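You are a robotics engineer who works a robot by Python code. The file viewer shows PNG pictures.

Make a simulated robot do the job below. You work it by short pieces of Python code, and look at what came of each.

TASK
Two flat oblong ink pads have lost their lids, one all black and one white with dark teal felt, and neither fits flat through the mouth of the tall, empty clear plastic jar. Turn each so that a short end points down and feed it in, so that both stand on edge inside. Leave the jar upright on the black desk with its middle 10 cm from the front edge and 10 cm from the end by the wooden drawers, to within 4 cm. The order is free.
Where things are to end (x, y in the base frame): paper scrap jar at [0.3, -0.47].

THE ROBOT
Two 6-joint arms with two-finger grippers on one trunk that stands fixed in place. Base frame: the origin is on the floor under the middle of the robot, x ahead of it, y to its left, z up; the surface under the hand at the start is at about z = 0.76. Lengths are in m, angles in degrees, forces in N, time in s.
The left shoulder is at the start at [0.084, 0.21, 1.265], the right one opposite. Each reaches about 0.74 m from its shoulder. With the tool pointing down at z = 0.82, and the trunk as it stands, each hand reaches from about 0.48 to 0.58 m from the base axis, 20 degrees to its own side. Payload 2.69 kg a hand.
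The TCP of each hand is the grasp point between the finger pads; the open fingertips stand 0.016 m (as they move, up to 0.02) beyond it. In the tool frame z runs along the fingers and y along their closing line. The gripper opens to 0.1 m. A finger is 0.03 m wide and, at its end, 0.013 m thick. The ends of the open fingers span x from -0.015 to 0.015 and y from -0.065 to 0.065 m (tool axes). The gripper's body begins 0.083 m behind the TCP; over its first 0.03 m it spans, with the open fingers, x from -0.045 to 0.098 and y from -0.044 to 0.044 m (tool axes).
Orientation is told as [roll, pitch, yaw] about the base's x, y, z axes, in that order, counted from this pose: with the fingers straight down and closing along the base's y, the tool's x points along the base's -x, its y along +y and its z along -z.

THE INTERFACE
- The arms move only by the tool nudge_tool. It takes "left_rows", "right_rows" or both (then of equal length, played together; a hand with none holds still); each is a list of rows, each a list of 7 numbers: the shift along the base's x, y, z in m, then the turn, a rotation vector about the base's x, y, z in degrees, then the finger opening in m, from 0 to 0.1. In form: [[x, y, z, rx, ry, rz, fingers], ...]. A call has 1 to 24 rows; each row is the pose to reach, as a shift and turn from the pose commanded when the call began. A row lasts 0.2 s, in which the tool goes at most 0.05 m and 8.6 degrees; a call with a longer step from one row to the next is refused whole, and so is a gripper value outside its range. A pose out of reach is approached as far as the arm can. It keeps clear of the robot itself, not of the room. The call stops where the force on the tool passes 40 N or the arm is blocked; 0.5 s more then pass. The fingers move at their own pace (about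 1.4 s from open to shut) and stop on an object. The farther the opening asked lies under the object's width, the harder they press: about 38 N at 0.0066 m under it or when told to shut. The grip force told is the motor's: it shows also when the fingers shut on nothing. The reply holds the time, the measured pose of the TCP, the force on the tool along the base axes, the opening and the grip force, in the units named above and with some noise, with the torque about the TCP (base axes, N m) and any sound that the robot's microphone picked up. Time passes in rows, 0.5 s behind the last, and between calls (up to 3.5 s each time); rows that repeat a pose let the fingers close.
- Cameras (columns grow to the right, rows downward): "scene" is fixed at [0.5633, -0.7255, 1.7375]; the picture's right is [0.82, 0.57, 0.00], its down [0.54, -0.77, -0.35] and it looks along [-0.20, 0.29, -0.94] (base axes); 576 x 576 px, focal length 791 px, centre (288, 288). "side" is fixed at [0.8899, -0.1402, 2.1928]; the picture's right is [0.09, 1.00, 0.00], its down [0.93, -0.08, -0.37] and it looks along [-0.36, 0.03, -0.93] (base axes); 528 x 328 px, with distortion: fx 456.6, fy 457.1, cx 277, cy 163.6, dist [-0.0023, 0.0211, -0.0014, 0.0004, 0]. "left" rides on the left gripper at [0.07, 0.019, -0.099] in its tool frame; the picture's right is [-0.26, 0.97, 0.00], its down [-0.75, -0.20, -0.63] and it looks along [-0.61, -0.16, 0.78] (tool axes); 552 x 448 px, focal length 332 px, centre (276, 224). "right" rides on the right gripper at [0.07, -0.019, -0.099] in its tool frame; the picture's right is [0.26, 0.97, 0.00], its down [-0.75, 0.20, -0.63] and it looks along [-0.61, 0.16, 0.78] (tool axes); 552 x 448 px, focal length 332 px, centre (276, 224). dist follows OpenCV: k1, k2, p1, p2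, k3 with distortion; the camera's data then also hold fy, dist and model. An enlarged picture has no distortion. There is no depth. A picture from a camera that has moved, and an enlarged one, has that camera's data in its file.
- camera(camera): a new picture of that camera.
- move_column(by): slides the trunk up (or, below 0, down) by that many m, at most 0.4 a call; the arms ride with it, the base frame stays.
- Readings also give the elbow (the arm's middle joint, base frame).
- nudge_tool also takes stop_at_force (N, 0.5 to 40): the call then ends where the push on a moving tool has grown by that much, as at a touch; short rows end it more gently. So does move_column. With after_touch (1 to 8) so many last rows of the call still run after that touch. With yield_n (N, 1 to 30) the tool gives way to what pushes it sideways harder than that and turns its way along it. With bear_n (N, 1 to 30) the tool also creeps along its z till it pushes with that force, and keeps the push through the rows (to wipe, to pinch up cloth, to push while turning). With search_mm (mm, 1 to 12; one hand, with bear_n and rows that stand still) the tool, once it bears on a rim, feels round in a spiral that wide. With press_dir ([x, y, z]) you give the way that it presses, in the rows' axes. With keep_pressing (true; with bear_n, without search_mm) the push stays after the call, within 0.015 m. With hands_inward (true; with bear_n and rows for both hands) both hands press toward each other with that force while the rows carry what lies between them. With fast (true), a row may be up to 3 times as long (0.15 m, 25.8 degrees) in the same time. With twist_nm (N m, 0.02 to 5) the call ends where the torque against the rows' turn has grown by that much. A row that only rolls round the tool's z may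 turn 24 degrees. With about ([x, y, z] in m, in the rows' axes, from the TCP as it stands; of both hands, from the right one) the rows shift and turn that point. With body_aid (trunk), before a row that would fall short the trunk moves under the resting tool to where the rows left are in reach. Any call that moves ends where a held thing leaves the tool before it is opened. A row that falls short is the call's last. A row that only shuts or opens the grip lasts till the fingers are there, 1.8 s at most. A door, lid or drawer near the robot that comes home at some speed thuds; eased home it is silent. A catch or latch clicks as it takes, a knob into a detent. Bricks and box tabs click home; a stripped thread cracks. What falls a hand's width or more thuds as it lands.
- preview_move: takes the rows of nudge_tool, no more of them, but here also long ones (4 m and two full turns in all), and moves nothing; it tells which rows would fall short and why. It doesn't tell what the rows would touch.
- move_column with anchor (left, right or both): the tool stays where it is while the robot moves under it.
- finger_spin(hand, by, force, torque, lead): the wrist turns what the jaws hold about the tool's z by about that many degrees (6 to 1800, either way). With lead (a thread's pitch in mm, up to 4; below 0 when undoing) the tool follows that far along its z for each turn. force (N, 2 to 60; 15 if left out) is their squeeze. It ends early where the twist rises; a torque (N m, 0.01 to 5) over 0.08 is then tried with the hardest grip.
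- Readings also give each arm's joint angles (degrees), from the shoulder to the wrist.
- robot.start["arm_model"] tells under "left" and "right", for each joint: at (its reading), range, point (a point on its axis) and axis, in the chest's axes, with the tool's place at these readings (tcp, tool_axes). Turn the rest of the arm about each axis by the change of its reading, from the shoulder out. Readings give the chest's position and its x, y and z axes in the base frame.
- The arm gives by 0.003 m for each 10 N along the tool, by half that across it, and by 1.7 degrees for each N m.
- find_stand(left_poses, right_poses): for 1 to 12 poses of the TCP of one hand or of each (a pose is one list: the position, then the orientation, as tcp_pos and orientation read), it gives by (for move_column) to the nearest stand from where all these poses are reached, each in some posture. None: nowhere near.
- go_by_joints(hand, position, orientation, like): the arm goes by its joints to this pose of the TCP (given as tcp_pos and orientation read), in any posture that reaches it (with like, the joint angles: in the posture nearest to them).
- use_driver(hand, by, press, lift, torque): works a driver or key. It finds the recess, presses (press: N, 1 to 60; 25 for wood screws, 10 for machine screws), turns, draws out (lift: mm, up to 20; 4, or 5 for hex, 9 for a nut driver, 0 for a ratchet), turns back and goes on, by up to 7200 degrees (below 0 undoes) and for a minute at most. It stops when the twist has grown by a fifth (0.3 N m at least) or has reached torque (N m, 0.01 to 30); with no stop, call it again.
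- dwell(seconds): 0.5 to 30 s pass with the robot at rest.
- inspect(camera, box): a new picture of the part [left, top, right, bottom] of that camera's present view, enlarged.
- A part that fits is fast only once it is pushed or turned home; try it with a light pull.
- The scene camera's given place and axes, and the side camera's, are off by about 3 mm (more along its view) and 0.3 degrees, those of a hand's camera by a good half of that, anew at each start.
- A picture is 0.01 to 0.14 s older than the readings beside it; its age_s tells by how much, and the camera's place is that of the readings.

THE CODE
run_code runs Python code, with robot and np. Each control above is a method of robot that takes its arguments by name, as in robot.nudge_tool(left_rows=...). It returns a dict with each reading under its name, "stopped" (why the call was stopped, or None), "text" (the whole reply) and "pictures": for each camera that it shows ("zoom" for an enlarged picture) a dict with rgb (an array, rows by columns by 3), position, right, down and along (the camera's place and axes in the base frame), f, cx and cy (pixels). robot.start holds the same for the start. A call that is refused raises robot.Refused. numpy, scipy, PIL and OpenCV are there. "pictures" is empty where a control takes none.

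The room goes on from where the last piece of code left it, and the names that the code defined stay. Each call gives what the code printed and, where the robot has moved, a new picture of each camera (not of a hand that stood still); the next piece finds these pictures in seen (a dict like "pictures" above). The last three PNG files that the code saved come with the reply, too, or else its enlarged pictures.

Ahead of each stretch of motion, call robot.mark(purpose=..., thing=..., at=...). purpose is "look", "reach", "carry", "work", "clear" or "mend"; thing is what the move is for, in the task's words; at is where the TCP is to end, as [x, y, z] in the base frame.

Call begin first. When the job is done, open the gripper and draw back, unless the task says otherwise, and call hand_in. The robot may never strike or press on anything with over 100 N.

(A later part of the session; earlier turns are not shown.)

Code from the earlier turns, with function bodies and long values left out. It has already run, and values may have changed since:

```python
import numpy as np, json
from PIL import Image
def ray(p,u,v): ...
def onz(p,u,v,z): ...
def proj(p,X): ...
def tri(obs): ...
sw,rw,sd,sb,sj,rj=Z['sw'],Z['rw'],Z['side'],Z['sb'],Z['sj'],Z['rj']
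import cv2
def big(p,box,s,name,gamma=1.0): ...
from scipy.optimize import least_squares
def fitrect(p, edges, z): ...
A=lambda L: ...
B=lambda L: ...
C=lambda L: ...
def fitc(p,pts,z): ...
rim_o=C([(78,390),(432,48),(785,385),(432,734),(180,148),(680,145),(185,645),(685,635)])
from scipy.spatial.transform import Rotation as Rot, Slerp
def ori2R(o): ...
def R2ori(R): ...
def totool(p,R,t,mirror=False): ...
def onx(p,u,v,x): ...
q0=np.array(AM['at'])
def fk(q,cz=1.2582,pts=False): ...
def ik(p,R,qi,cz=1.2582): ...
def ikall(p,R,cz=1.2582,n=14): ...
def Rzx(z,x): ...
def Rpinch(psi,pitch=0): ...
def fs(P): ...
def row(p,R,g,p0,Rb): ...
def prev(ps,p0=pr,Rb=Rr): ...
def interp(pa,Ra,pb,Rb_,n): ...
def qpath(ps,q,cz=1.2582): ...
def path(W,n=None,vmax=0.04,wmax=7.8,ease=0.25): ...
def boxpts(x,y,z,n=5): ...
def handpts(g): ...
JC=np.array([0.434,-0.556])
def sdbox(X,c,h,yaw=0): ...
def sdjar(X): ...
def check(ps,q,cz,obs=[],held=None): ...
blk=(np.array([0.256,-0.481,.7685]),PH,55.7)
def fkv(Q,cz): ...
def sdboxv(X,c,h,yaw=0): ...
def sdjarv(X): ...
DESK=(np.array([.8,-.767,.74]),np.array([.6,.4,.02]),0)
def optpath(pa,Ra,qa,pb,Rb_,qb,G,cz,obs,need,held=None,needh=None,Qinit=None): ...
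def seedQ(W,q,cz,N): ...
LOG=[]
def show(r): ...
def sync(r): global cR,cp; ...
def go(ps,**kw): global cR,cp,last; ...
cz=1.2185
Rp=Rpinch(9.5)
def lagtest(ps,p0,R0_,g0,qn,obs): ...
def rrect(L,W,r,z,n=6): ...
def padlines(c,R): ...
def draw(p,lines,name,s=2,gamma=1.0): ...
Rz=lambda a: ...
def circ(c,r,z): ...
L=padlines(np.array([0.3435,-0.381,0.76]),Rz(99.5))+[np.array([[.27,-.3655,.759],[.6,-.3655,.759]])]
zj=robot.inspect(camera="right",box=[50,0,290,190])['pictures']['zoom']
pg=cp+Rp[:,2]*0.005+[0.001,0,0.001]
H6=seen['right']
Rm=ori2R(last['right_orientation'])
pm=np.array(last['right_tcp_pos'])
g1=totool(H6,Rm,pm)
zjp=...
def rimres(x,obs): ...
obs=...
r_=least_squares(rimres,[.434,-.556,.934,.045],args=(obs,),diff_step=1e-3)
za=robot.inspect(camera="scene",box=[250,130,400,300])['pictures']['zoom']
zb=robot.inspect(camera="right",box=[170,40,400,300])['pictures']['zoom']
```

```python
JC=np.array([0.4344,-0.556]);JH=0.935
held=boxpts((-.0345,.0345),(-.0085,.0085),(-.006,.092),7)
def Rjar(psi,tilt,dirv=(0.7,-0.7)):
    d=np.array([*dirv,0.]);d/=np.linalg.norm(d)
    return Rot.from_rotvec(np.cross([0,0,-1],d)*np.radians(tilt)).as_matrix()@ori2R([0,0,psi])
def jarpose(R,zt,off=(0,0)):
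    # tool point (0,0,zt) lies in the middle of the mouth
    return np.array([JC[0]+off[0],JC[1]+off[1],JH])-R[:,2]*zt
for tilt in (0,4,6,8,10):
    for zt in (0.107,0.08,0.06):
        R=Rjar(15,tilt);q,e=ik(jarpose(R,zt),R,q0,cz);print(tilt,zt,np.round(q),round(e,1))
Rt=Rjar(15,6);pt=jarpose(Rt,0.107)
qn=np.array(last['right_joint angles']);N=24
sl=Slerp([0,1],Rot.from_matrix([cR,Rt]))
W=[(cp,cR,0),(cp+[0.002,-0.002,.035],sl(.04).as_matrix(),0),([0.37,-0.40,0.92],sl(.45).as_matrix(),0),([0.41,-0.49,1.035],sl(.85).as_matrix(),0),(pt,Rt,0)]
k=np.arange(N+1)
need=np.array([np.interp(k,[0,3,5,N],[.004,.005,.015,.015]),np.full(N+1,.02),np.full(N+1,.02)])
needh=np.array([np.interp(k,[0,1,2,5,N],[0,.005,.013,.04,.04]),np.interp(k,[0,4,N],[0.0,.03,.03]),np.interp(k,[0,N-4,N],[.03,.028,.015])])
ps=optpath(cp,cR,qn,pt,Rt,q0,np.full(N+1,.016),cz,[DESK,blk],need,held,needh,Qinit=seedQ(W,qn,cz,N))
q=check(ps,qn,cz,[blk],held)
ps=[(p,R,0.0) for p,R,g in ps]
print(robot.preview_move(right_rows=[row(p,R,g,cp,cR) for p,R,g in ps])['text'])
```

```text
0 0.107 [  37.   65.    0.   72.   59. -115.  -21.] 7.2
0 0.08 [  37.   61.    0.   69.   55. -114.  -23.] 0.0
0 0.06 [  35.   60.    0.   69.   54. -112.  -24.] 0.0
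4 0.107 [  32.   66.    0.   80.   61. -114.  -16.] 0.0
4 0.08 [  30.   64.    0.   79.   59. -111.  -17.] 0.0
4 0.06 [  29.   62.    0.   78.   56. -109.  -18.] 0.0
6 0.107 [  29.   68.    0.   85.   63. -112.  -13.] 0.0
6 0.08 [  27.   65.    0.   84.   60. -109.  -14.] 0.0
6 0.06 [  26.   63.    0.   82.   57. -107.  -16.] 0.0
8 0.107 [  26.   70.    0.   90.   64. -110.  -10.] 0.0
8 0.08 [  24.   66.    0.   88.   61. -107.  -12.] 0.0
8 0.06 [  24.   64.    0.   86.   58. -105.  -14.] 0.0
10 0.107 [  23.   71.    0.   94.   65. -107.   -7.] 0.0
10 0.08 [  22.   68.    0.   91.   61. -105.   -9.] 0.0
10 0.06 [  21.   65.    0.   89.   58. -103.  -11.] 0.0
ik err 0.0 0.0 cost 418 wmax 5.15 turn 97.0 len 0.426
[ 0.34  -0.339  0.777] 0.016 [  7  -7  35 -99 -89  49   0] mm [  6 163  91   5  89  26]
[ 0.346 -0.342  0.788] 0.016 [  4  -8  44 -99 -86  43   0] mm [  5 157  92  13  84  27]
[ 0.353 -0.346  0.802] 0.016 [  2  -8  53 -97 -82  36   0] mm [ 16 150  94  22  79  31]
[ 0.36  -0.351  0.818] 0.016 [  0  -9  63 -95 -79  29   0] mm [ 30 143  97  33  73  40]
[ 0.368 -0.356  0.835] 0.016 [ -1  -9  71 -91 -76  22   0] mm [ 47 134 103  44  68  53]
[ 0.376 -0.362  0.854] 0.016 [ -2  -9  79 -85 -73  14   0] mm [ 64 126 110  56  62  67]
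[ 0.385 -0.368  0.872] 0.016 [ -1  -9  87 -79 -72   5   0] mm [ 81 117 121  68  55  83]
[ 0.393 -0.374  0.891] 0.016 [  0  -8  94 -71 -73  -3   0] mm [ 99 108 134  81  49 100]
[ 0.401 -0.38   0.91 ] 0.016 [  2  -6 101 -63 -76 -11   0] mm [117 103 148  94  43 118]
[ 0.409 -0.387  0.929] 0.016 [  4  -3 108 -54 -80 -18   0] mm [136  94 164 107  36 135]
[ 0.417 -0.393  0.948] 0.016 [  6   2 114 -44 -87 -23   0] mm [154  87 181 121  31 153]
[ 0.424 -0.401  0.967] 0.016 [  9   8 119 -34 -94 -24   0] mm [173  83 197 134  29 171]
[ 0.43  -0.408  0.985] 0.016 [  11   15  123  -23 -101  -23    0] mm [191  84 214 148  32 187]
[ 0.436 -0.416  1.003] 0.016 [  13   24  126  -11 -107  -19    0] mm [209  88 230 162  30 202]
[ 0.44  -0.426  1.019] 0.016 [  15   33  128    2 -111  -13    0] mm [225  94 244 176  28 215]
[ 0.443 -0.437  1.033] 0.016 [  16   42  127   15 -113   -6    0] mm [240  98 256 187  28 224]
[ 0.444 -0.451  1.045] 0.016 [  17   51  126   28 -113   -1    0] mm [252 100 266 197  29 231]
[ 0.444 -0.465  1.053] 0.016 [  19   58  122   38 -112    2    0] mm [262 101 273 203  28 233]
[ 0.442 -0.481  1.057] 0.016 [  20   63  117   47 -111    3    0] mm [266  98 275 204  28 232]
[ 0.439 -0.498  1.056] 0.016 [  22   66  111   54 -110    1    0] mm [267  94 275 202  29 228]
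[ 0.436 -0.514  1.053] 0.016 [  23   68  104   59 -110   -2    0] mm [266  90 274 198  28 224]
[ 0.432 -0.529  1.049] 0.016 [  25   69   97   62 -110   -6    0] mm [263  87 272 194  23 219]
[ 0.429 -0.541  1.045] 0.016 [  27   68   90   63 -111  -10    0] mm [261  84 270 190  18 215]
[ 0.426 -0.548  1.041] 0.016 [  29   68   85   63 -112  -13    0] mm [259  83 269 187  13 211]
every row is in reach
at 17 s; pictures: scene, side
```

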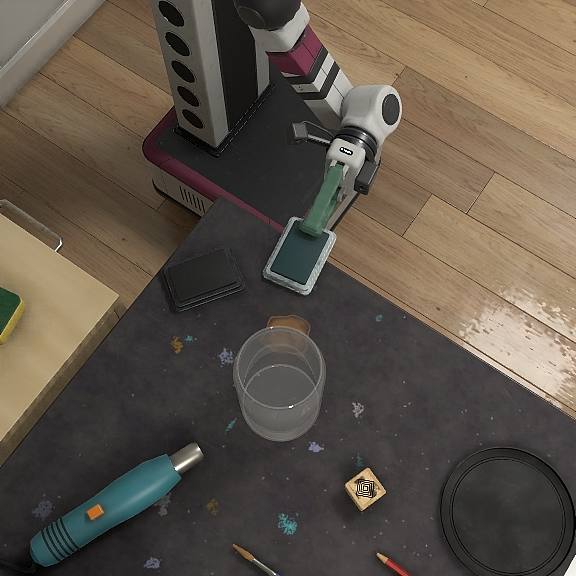

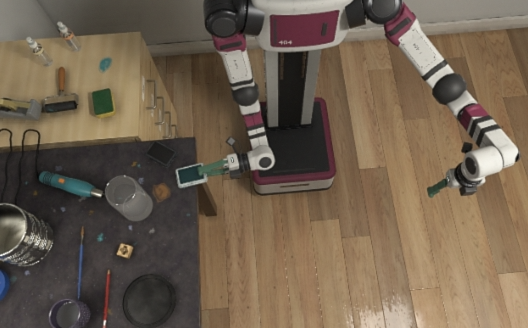

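```python
need=np.array([np.interp(k,[0,1,2,3,5,N],[.004,.009,.011,.015,.02,.02]),np.full(N+1,.02),np.full(N+1,.02)])
needh=np.array([np.interp(k,[0,1,2,5,N],[0,.005,.013,.04,.04]),np.interp(k,[0,4,N],[0.0,.03,.03]),np.interp(k,[0,N-10,N-4,N],[.04,.04,.028,.013])])
ps=optpath(cp,cR,qn,pt,Rt,q0,np.full(N+1,.016),cz,[DESK,blk],need,held,needh,Qinit=seedQ(W,qn,cz,N))
q=check(ps,qn,cz,[blk],held)
ps=[(p,R,0.0) for p,R,g in ps]
t=robot.preview_move(right_rows=[row(p,R,g,cp,cR) for p,R,g in ps])['text'];print(t)
okc=min(sdjar(held@R.T+p) for p,R,g in ps)
if t.startswith('every') and okc>0.012:
    robot.mark(purpose="carry",thing="white ink pad with dark teal felt",at=[0.4344,-0.556,0.894])
    r=go(ps)
```

```text
ik err 0.0 0.0 cost 430 wmax 6.18 turn 99.0 len 0.437
[ 0.341 -0.336  0.778] 0.016 [  7  -8  34 -99 -90  49   0] mm [  9 165  94   7  91  28]
[ 0.347 -0.336  0.79 ] 0.016 [  5  -8  42 -98 -88  43   0] mm [ 11 162  97  16  89  32]
[ 0.354 -0.339  0.804] 0.016 [  4  -9  50 -97 -86  36   0] mm [ 20 157 101  27  85  36]
[ 0.362 -0.343  0.82 ] 0.016 [  3  -9  58 -95 -84  30   0] mm [ 34 150 104  39  79  44]
[ 0.371 -0.348  0.837] 0.016 [  2  -9  66 -92 -81  23   0] mm [ 49 142 110  51  73  56]
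[ 0.38  -0.354  0.855] 0.016 [  2  -9  73 -88 -79  15   0] mm [ 66 134 117  63  67  70]
[ 0.388 -0.359  0.873] 0.016 [  2  -9  80 -83 -78   7   0] mm [ 84 126 128  76  62  86]
[ 0.396 -0.363  0.892] 0.016 [  3  -9  88 -77 -78  -1   0] mm [101 119 140  88  57 102]
[ 0.404 -0.368  0.911] 0.016 [  5  -8  95 -70 -79  -9   0] mm [119 116 155 100  52 118]
[ 0.412 -0.374  0.93 ] 0.016 [  7  -6 102 -61 -83 -17   0] mm [137 107 170 112  47 135]
[ 0.42  -0.38   0.948] 0.016 [  9  -2 109 -52 -88 -24   0] mm [155 100 186 124  42 152]
[ 0.427 -0.387  0.966] 0.016 [ 12   3 115 -41 -95 -27   0] mm [172  96 201 135  40 169]
[ 0.433 -0.396  0.983] 0.016 [  14   11  120  -28 -102  -27    0] mm [189  93 216 147  41 185]
[ 0.439 -0.406  1.   ] 0.016 [  15   20  124  -14 -109  -23    0] mm [206  93 231 159  40 200]
[ 0.444 -0.417  1.015] 0.016 [  16   31  127    3 -112  -15    0] mm [222  96 244 171  38 213]
[ 0.448 -0.428  1.03 ] 0.016 [  17   42  127   19 -113   -6    0] mm [237 100 257 182  36 223]
[ 0.449 -0.441  1.043] 0.016 [  18   52  125   34 -112    1    0] mm [251 104 267 192  34 228]
[ 0.448 -0.456  1.053] 0.016 [  20   60  121   46 -111    3    0] mm [262 105 275 200  32 230]
[ 0.445 -0.473  1.058] 0.016 [  22   64  115   54 -111    3    0] mm [269 104 279 204  30 229]
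[ 0.441 -0.491  1.059] 0.016 [  24   67  108   60 -111    1    0] mm [272 101 279 204  28 226]
[ 0.437 -0.509  1.056] 0.016 [  25   68  101   62 -111   -3    0] mm [270  96 277 201  27 222]
[ 0.432 -0.526  1.051] 0.016 [  27   68   95   63 -111   -7    0] mm [266  90 274 196  23 218]
[ 0.429 -0.54   1.045] 0.016 [  28   68   89   63 -112  -10    0] mm [262  86 271 191  18 214]
[ 0.426 -0.548  1.041] 0.016 [  29   68   85   63 -112  -13    0] mm [259  83 269 187  13 211]
every row is in reach
stopped None clock 22.5
{'right_tcp_pos': [0.4264, -0.5469, 1.04], 'right_orientation': [-5.7, -2.8, 15.3], 'right_wrist_force': [0.2, -0.4, -1.3], 'right_wrist_torque': [0.01, 0.01, -0.03], 'right_gripper_width': 0.0162, 'right_gripper_force': 38.1, 'right_joint angles': [29.0, 67.6, 0.0, 85.8, 62.3, -112.2, -12.5], 'right_elbow': [0.191, -0.4664, 1.1478], 'chest position': [0.0009, -0.0005, 1.2184]}
["right joints allow a turn about the tool's z of: [180.0, -160.0]"]
cmd [ 0.4265 -0.5481  1.0414] [-5.2 -3.  15.1]
at 22 s; pictures: scene, right, side
```

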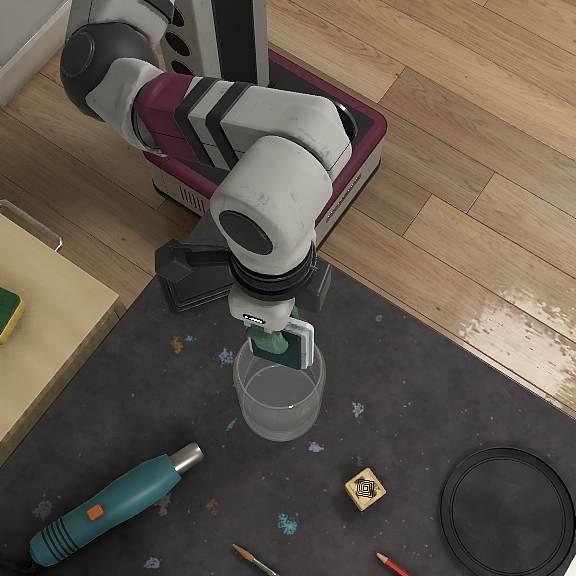

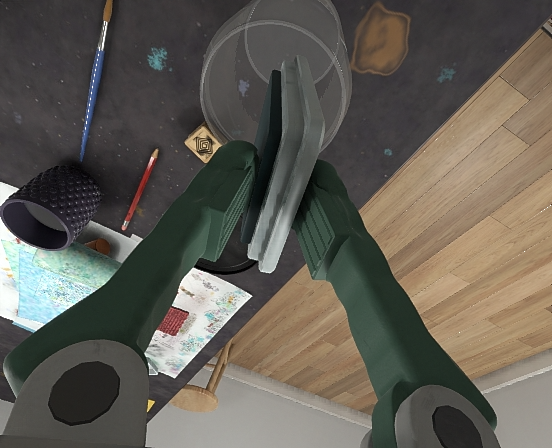

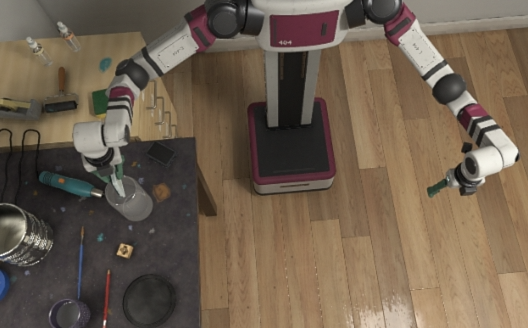

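```python
def heldlines(r,dz=0.043,dy=0.,dx=0.):
    Rm=ori2R(r['right_orientation']);pm=np.array(r['right_tcp_pos'])
    Rpad=np.stack([Rm[:,2],-Rm[:,0],-Rm[:,1]],1)
    return padlines(pm+Rm@np.array([dx,0.0082+dy,dz]),Rpad)
L=heldlines(last)+[circ(JC,.045,.934)]
za=robot.inspect(camera="right",box=[170,0,390,180])['pictures']['zoom'];draw(za,L,'a.png',gamma=.7)
zb=robot.inspect(camera="scene",box=[210,300,350,440])['pictures']['zoom'];draw(zb,L,'b.png')
zc=robot.inspect(camera="side",box=[70,155,180,225])['pictures']['zoom'];draw(zc,L,'c.png')
```

```text
at 22 s; pictures: a.png, b.png, c.png
```

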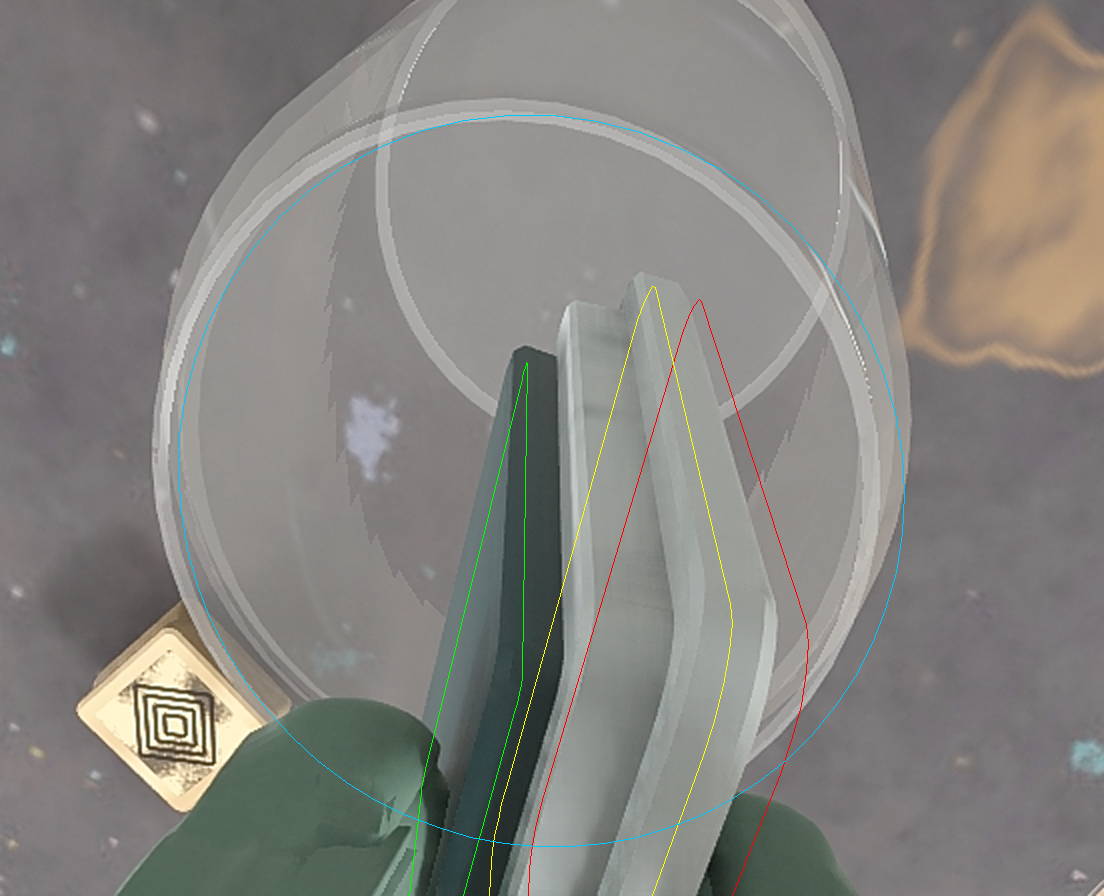

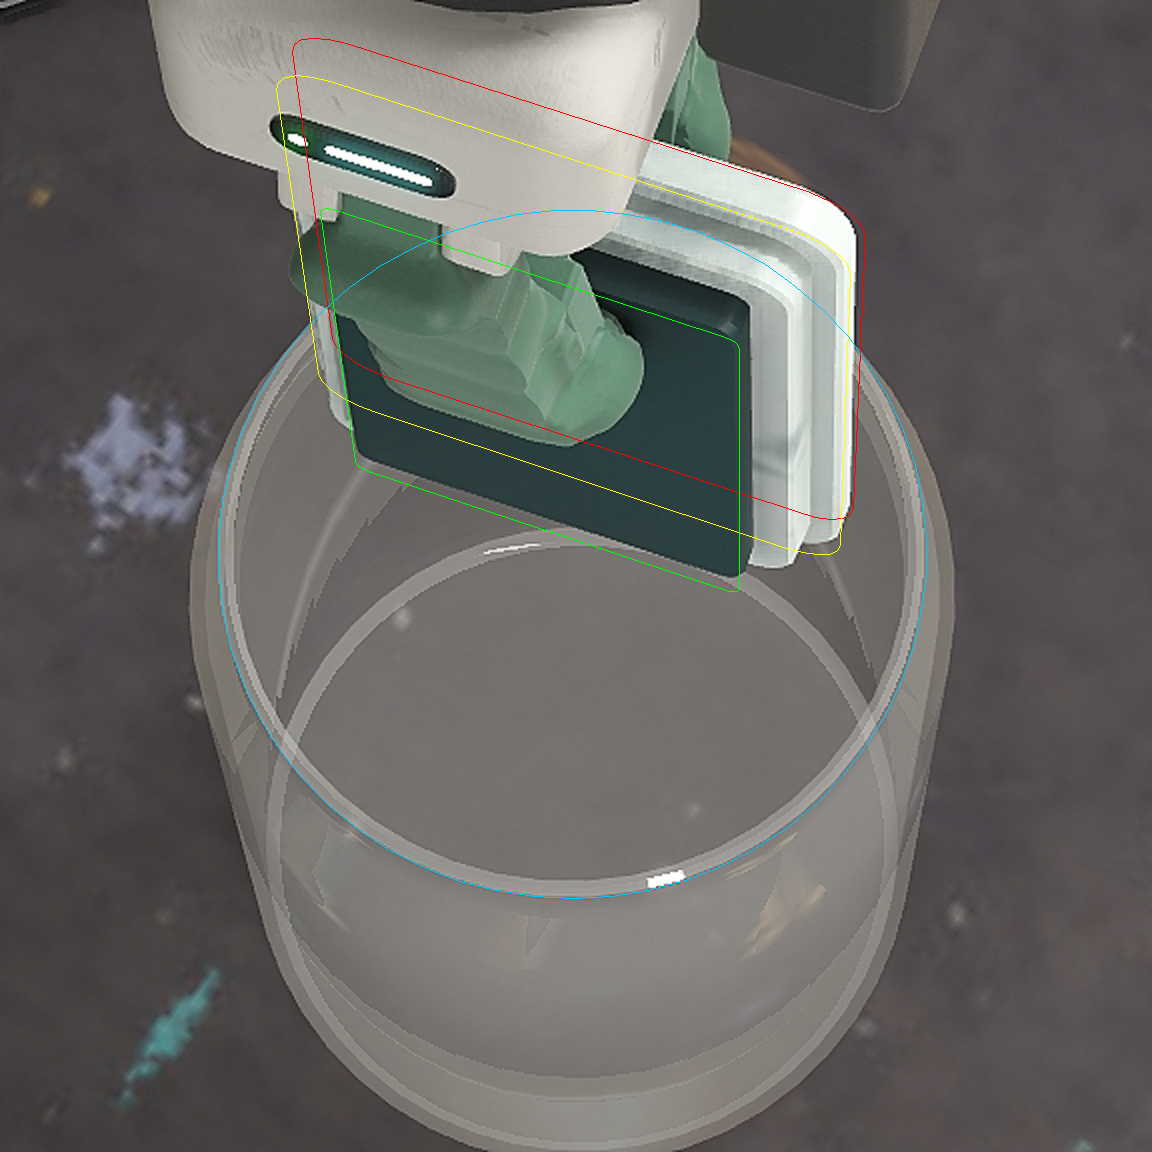

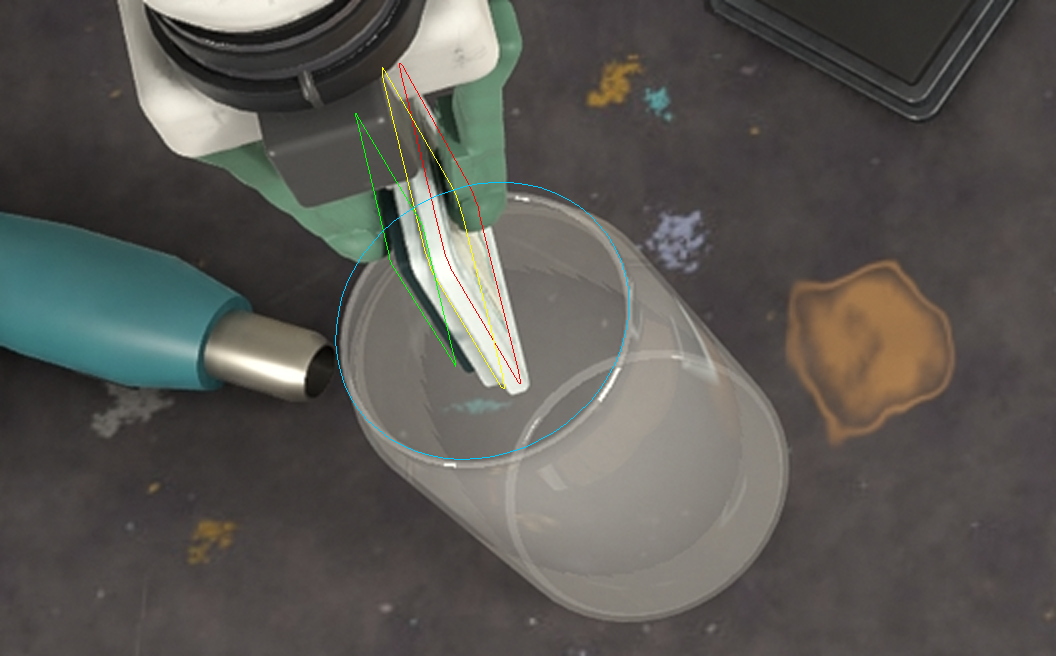

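```python
JC=np.array([0.4344,-0.5575]);JH=0.934
fd=(np.sin(np.radians(15)),-np.cos(np.radians(15)))
Ra=Rjar(15,4.5);Rb=Rjar(15,1.5,(0.5,-0.87));Rc=Rjar(15,0.8,fd)
ps=path([(cp,cR,0),(jarpose(Ra,0.08),Ra,0),(jarpose(Rb,0.02),Rb,0),(jarpose(Rc,-0.04),Rc,0)],vmax=0.014,ease=.3)
for p,R,g in ps:print(p,round(sdjar(held@R.T+p),4))
r=go(ps)
za=robot.inspect(camera="scene",box=[205,290,355,440])['pictures']['zoom']
zc=robot.inspect(camera="side",box=[70,155,180,225])['pictures']['zoom']
```

```text
[ 0.4267 -0.5484  1.0401] 0.013
[ 0.4273 -0.5492  1.0361] 0.0101
[ 0.4282 -0.5506  1.0293] 0.0073
[ 0.4293 -0.5523  1.0199] 0.0069
[ 0.4305 -0.5537  1.0077] 0.0072
[ 0.4317 -0.5548  0.9946] 0.0068
[ 0.4328 -0.5558  0.9814] 0.0069
[ 0.4337 -0.5565  0.9682] 0.007
[ 0.4341 -0.557   0.9549] 0.0072
[ 0.4343 -0.5574  0.9417] 0.0072
[ 0.4344 -0.5577  0.9285] 0.0072
[ 0.4345 -0.5579  0.9161] 0.0072
[ 0.4345 -0.558   0.9064] 0.0096
[ 0.4345 -0.558   0.8995] 0.0117
[ 0.4345 -0.558   0.8954] 0.0118
[ 0.4345 -0.558   0.894 ] 0.0118
stopped None clock 25.9
{'right_tcp_pos': [0.4348, -0.5591, 0.8928], 'right_orientation': [-1.3, 0.2, 15.1], 'right_wrist_force': [0.7, 0.0, -0.3], 'right_wrist_torque': [-0.04, -0.01, 0.01], 'right_gripper_width': 0.0162, 'right_gripper_force': 37.7, 'right_joint angles': [30.4, 50.5, 0.0, 58.9, 43.7, -97.7, -30.2], 'right_elbow': [0.2252, -0.418, 1.0835], 'chest position': [0.001, -0.0004, 1.2184]}
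["right joints allow a turn about the tool's z of: [200.0, -140.0]"]
cmd [ 0.4345 -0.558   0.894 ] [-0.8  0.  15. ]
at 26 s; pictures: scene, right, side, 159_zoom.png, 160_zoom.png
```

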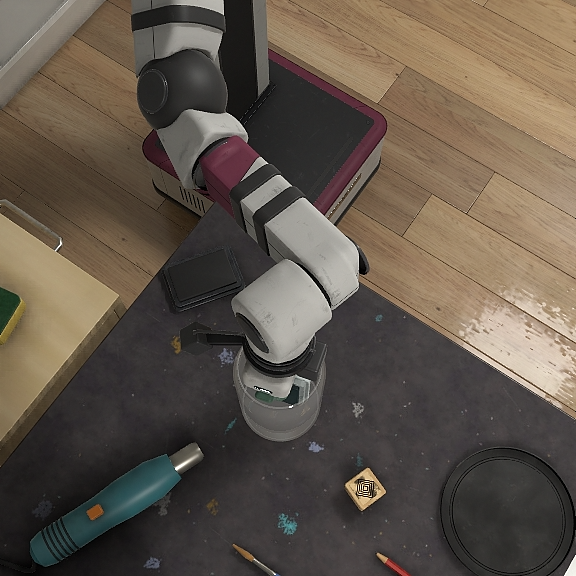

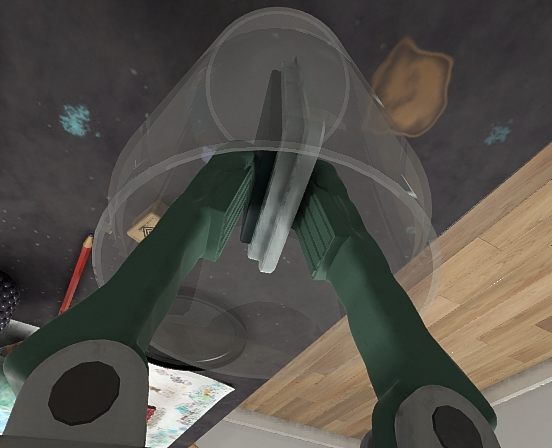

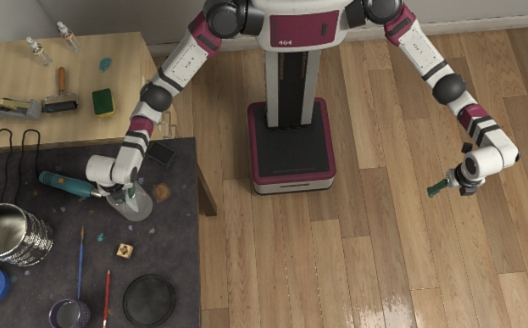

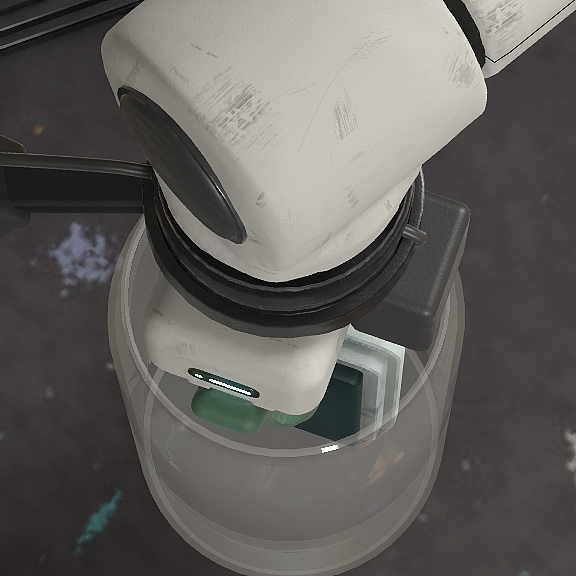

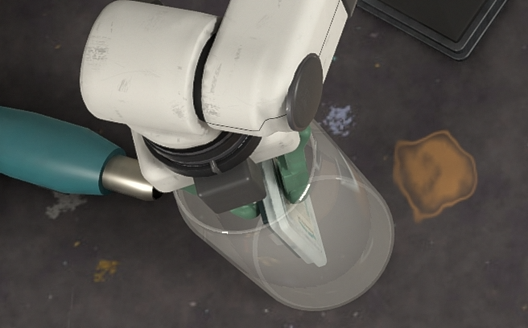

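```python
H7=seen['right'];Rm=ori2R(last['right_orientation']);pm=np.array(last['right_tcp_pos']);g1=totool(H7,Rm,pm)
pts=[(93,255),(108,203),(160,163),(250,146),(330,156),(400,198),(437,265),(428,315)]
for z in (-.038,-.041,-.044):print(z,fitc(g1,pts,z))
big(H7,(0,100,552,448),2,'a.png',.8)
```

```text
-0.038 (array([-0.0069, -0.0002,  0.049 ]), np.float64(0.0012112744410783388))
-0.041 (array([-0.0032, -0.001 ,  0.0465]), np.float64(0.0011517832824659915))
-0.044 (array([ 0.0006, -0.0019,  0.0441]), np.float64(0.0010922921121752985))
at 26 s; pictures: a.png
```

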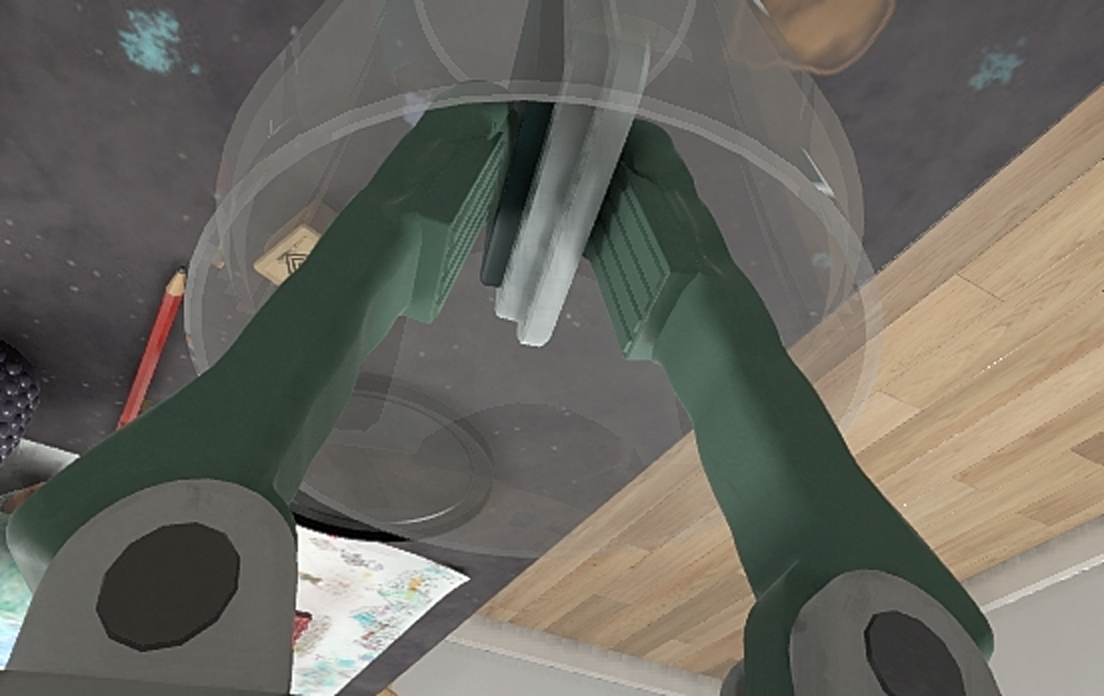

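```python
robot.mark(purpose="clear",thing="white ink pad with dark teal felt",at=[0.4344,-0.5575,0.97])
r=go([(cp,cR,0.024)])
za=robot.inspect(camera="right",box=[150,0,400,220])['pictures']['zoom']
zc=robot.inspect(camera="side",box=[70,155,180,225])['pictures']['zoom']
```

```text
stopped None clock 26.7
{'right_tcp_pos': [0.4348, -0.5591, 0.8927], 'right_orientation': [-1.3, 0.2, 15.1], 'right_wrist_force': [-0.4, -0.1, -0.2], 'right_mean force': [-0.09, 0.22, -0.55], 'right_wrist_torque': [0.03, 0.0, 0.0], 'right_gripper_width': 0.0238, 'right_gripper_force': 0.1, 'right_joint angles': [30.5, 50.4, 0.0, 58.7, 43.7, -97.6, -30.3], 'right_elbow': [0.2252, -0.418, 1.0835], 'chest position': [0.0007, -0.0003, 1.2184]}
["right joints allow a turn about the tool's z of: [200.0, -140.0]"]
cmd [ 0.4345 -0.558   0.894 ] [-0.8  0.  15. ]
at 27 s; pictures: scene, right, side, 163_zoom.png, 164_zoom.png
```

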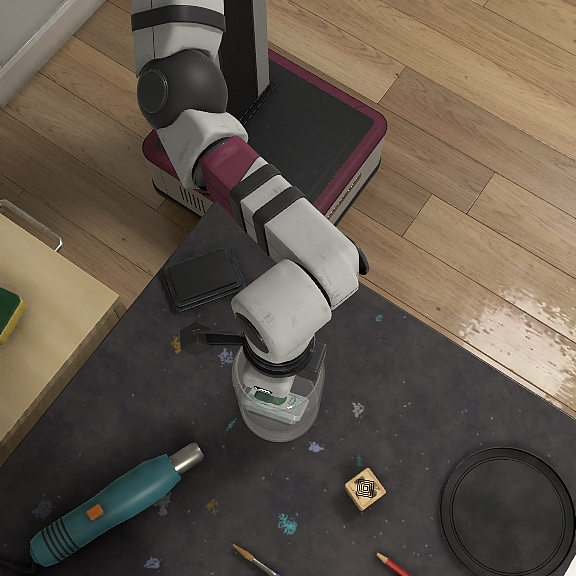

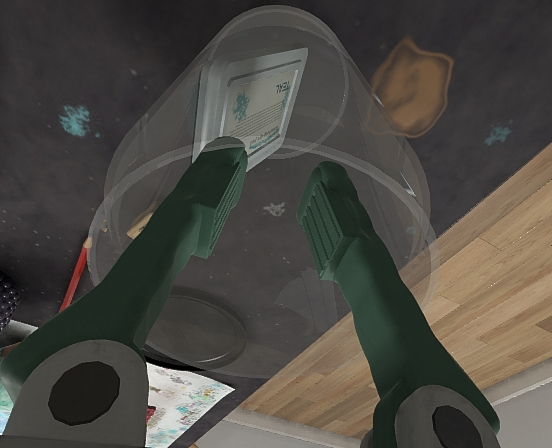

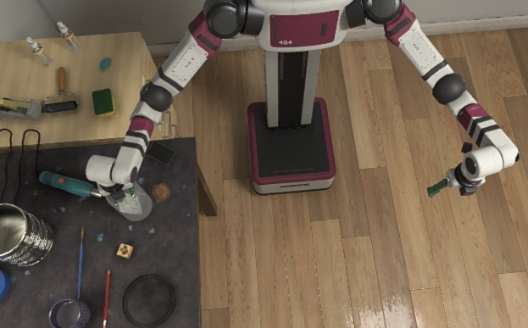

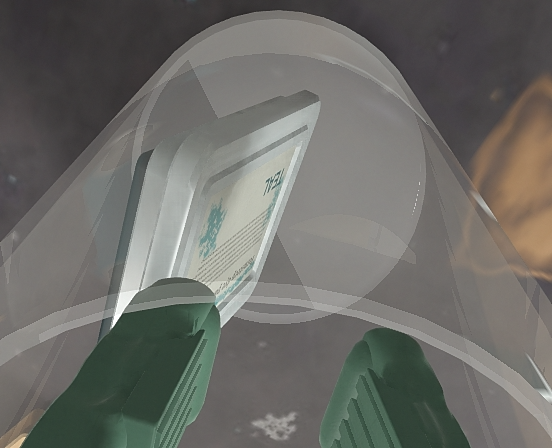

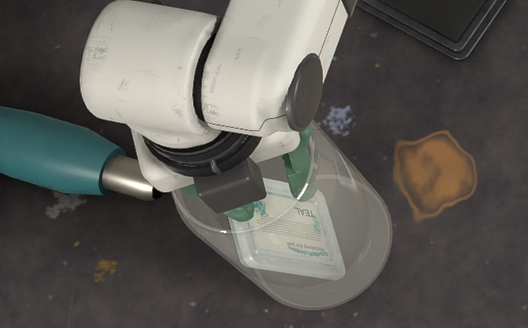

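```python
Rb=ori2R([0,0,55.7]);gb=np.array([0.2558,-0.4805,0.782])
JC=np.array([0.434,-0.558])
qn=np.array(last['right_joint angles'])
up1=np.array([*JC,0.945]);
W=[(cp,cR,.024),(up1,ori2R([0,0,15]),.024),([0.42,-0.552,0.978],ori2R([0,0,18]),.03),([0.36,-0.525,0.975],ori2R([0,0,30]),.06),([0.275,-0.488,0.885],ori2R([0,0,50]),.086),(gb+[0,0,.025],Rb,.086)]
ps=path(W,vmax=0.026,ease=.2)
q=check(ps,qn,cz,[blk]);print(len(ps))
t=robot.preview_move(right_rows=[row(p,R,g,cp,cR) for p,R,g in ps])['text'];print(t)
cl=[sdjar(np.vstack(handpts(g))@R.T+p) for p,R,g in ps]
if t.startswith('every') and min(cl[5:])>0.011:
    robot.mark(purpose="reach",thing="black ink pad",at=gb.tolist())
    r=go(ps)
```

```text
[ 0.435 -0.558  0.898] 0.024 [ 31  51  59  44 -98 -30   0] mm [117   4 161]
[ 0.435 -0.558  0.909] 0.024 [  31   52   60   46 -100  -29    0] mm [128   6 168]
[ 0.434 -0.558  0.926] 0.024 [  31   54   62   47 -103  -28    0] mm [146   7 180]
[ 0.434 -0.558  0.95 ] 0.024 [  32   56   65   50 -106  -27    0] mm [170  11 197]
[ 0.424 -0.554  0.976] 0.028 [  30   60   73   56 -109  -24    0] mm [196  21 211]
[ 0.406 -0.546  0.978] 0.037 [  23   64   82   63 -109  -22    0] mm [198  23 202]
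[ 0.381 -0.534  0.977] 0.05 [  14   70   93   71 -104  -19    0] mm [197  21 188]
[ 0.358 -0.524  0.975] 0.061 [  5  77 101  78 -97 -18   0] mm [195  20 179]
[ 0.338 -0.515  0.967] 0.068 [ -4  83 107  82 -89 -19   0] mm [187  16 170]
[ 0.318 -0.507  0.951] 0.075 [-12  86 112  83 -81 -20   0] mm [171  28 154]
[ 0.301 -0.499  0.93 ] 0.081 [-18  86 115  80 -76 -22   0] mm [150  40 133]
[ 0.286 -0.493  0.907] 0.085 [-21  82 117  75 -75 -25   0] mm [127  52 110]
[ 0.275 -0.488  0.885] 0.086 [-22  76 117  69 -77 -29   0] mm [105  63  88]
[ 0.267 -0.485  0.863] 0.086 [-22  70 117  64 -80 -33   0] mm [83 71 66]
[ 0.261 -0.482  0.84 ] 0.086 [-21  63 115  59 -82 -38   0] mm [60 78 43]
[ 0.257 -0.481  0.822] 0.086 [-20  58 112  55 -83 -42   0] mm [42 82 26]
[ 0.256 -0.481  0.811] 0.086 [-20  55 110  53 -83 -44   0] mm [31 83 16]
[ 0.256 -0.48   0.807] 0.086 [-19  54 110  52 -83 -45   0] mm [27 83 13]
18
every row is in reach
stopped None clock 30.9
{'right_tcp_pos': [0.2556, -0.479, 0.8059], 'right_orientation': [-0.5, 0.2, 56.0], 'right_wrist_force': [-0.4, 0.7, -0.4], 'right_wrist_torque': [-0.02, -0.03, 0.0], 'right_gripper_width': 0.0872, 'right_gripper_force': 0.1, 'right_joint angles': [-19.7, 53.8, 0.0, 110.4, 50.6, -83.3, -45.4], 'right_elbow': [0.0146, -0.4447, 1.0542], 'chest position': [0.0008, -0.0004, 1.2184]}
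["right joints allow a turn about the tool's z of: [210.0, -120.0]"]
cmd [ 0.2558 -0.4805  0.807 ] [ 0.   0.  55.7]
at 31 s; pictures: scene, right, side
```

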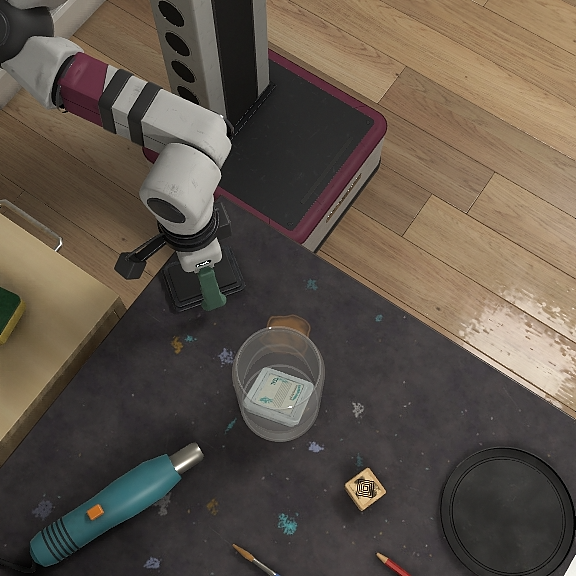

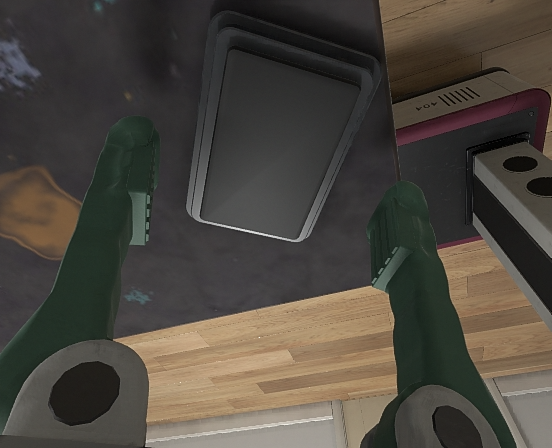

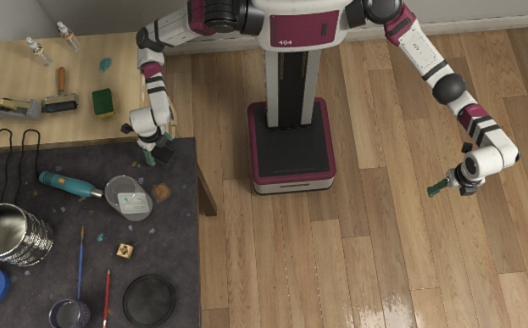

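```python
za=robot.inspect(camera="right",box=[150,0,430,260])['pictures']['zoom'];draw(za,padlines(np.array([0.2558,-0.4805,0.7605]),Rz(55.7)),'a.png',gamma=.6)
zb=robot.inspect(camera="scene",box=[210,310,350,450])['pictures']['zoom'];draw(zb,[circ((0.4344,-0.556),.045,.934)],'b.png')
zc=robot.inspect(camera="side",box=[85,168,175,224])['pictures']['zoom'];draw(zc,[],'c.png')
```

```text
at 31 s; pictures: a.png, b.png, c.png
```

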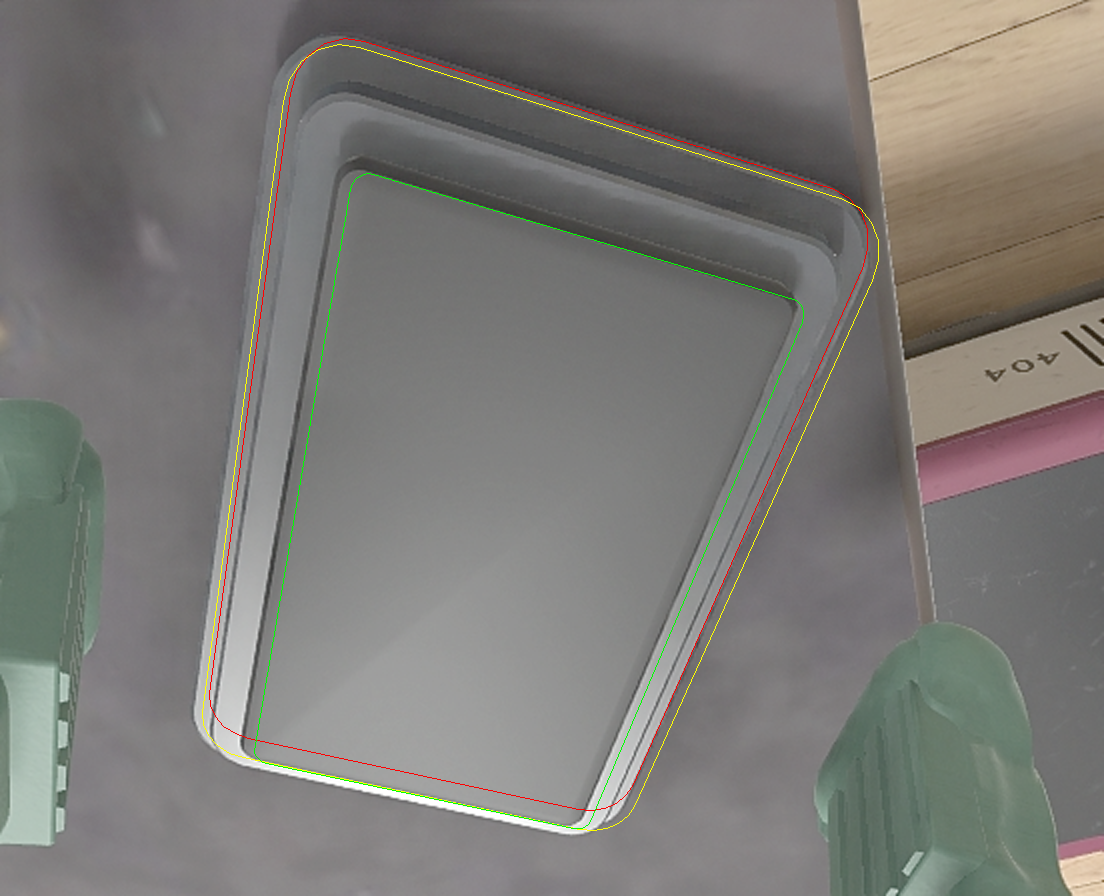

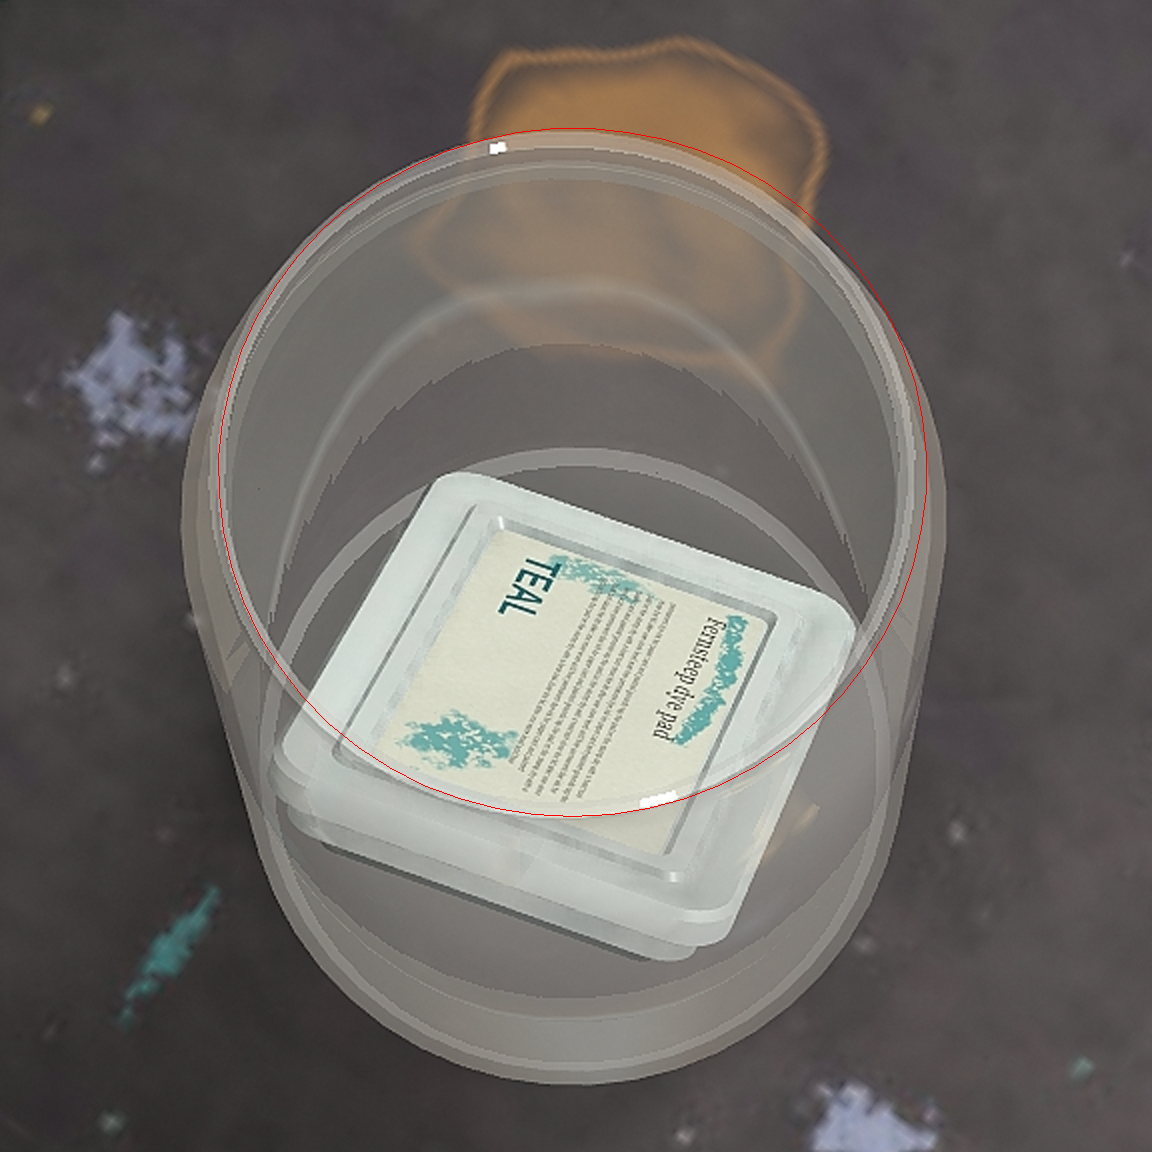

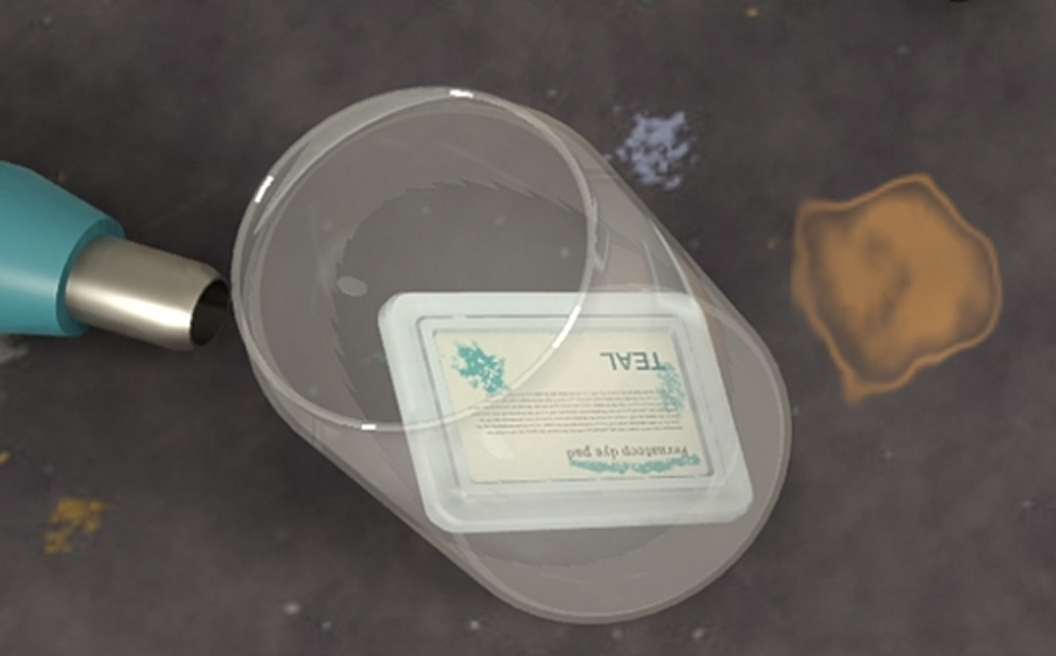

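```python
def fitpad(obs,x0):
    # obs: (picture, edge name, pixels) on the outline of the pad's underside
    E={'top':((.0488,-.0345),(.0488,.0345)),'bot':((-.0488,-.0345),(-.0488,.0345)),'a':((-.0488,-.0345),(.0488,-.0345)),'b':((-.0488,.0345),(.0488,.0345))}
    def pose(x):
        w=np.array([np.cos(x[3]),np.sin(x[3]),0]);s=np.array([w[1],-w[0],0]);l=s*np.sin(x[4])+np.array([0,0,1])*np.cos(x[4]);return w,s,l
    def res(x):
        w,s,l=pose(x);out=[]
        for p,e,pts in obs:
            U=proj(p,np.array([x[:3]+l*a+w*b for a,b in E[e]]));d=U[1]-U[0];n=np.array([-d[1],d[0]])/np.linalg.norm(d)
            out+=[(np.array(q_)-U[0])@n*((x[:3]-p['position'])@p['along'])/p['f']*1000 for q_ in pts]
        out.append(((x[:3]-l*.0488)[2]-0.766)*1000)
        return out
    r=least_squares(res,x0);w,s,l=pose(r.x)
    print('centre',r.x[:3],'yaw',np.degrees(r.x[3]).round(1),'lean',np.degrees(r.x[4]).round(1),'res',np.round(r.fun,1))
    return r.x[:3],w,s,l
h=lambda L:[(u/2,v/2) for u,v in L]
c_,w_,s_,l_=fitpad([(zb,'bot',h([(480,474),(825,594)])),(zb,'top',h([(300,768),(680,908)])),(zb,'a',h([(430,490),(288,730)])),(zb,'b',h([(850,645),(735,890)]))],[.434,-.556,.81,.26,.4])
jc=np.array([0.4336,-0.5568,0])
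print('foot s',(c_-l_*.0488-jc)@s_,'top s',(c_+l_*.0488-jc)@s_,'top z',(c_+l_*.0488)[2],'w',(c_-jc)@w_)
a=LOG[-2]['pictures'];print(list(a))
```

```text
centre [ 0.4326 -0.5541  0.8019] yaw 14.9 lean 42.4 res [ 0.1 -0.2 -0.2  0.1 -0.5 -1.   0.3  1.1 -0.1]
foot s -0.03579530252074354 top s 0.030048552816090052 top z 0.8379350546570703 w -0.00026149002502341196
[]
at 31 s; pictures: none, as the robot has not moved
```

```python
zc2=dict(zc);zc2['position']=zc['position']-np.array([0.003,0.0018,0])
ob_side=[(zc2,'bot',h([(705,310),(750,495)])),(zc2,'top',h([(388,330),(433,505)])),(zc2,'a',h([(410,293),(680,292)])),(zc2,'b',h([(460,523),(725,515)]))]
ob_sc=[(zb,'bot',h([(480,474),(825,594)])),(zb,'top',h([(300,768),(680,908)])),(zb,'a',h([(430,490),(288,730)])),(zb,'b',h([(850,645),(735,890)]))]
for ob in (ob_side,ob_side+ob_sc):
    c_,w_,s_,l_=fitpad(ob,[.434,-.556,.81,.26,.4])
    print('foot s',(c_-l_*.0488-jc)@s_,'top s',(c_+l_*.0488-jc)@s_,'top z',(c_+l_*.0488)[2],'foot z',(c_-l_*.0488)[2],'w',(c_-jc)@w_)
import glob,os
print(sorted(os.listdir('.'))[-25:])
im=Image.open('164_zoom.png');print(im.info)
```

```text
centre [ 0.4327 -0.5569  0.8015] yaw 14.8 lean 43.3 res [-0.6  0.6  0.3 -0.3 -0.8 -0.5  0.8  0.4 -0.1]
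foot s -0.03359586109588388 top s 0.03333112159478457 top z 0.8369881223704049 foot z 0.7659491261224077 w -0.0009331274369284851
centre [ 0.4332 -0.5554  0.8035] yaw 14.9 lean 42.4 res [-0.2  1.2  1.6  1.2 -1.2 -0.5  0.4  0.4 -0.9 -1.1 -1.4 -1.  -0.3 -0.8  0.5  1.3  1.4]
foot s -0.03436470804934604 top s 0.031415590352946846 top z 0.839530709389259 foot z 0.7674286127338543 w -5.287506153719419e-05
['.link', '.mark', '.new', '.shown', 'a.png', 'b.png', 'c.png', 'now.json', 'pics', 'printed.txt']
Traceback (most recent call last):
  File "code41", line 10, in <module>
    im=Image.open('164_zoom.png');print(im.info)
FileNotFoundError: [Errno 2] No such file or directory: '164_zoom.png'
at 31 s; pictures: none, as the robot has not moved
```

```python
gb=np.array([0.2558,-0.481,0.7825])
ps=path([(cp,cR,.086),(gb,Rb,.082)],vmax=0.012,ease=.3)+[(gb,Rb,0.0635)]
r=go(ps)
```

```text
stopped None clock 32.8
{'right_tcp_pos': [0.2563, -0.4796, 0.784], 'right_orientation': [-0.4, 0.2, 56.0], 'right_wrist_force': [0.3, 0.7, 6.6], 'right_wrist_torque': [0.14, 0.16, -0.05], 'right_gripper_width': 0.0643, 'right_gripper_force': 4.4, 'right_joint angles': [-17.7, 49.2, 0.0, 105.4, 47.2, -83.1, -49.6], 'right_elbow': [0.0165, -0.4277, 1.0327], 'chest position': [-0.0008, 0.0007, 1.2196]}
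["right joints allow a turn about the tool's z of: [220.0, -120.0]"]
cmd [ 0.2558 -0.481   0.7825] [ 0.   0.  55.7]
at 33 s; pictures: scene, right, side
```

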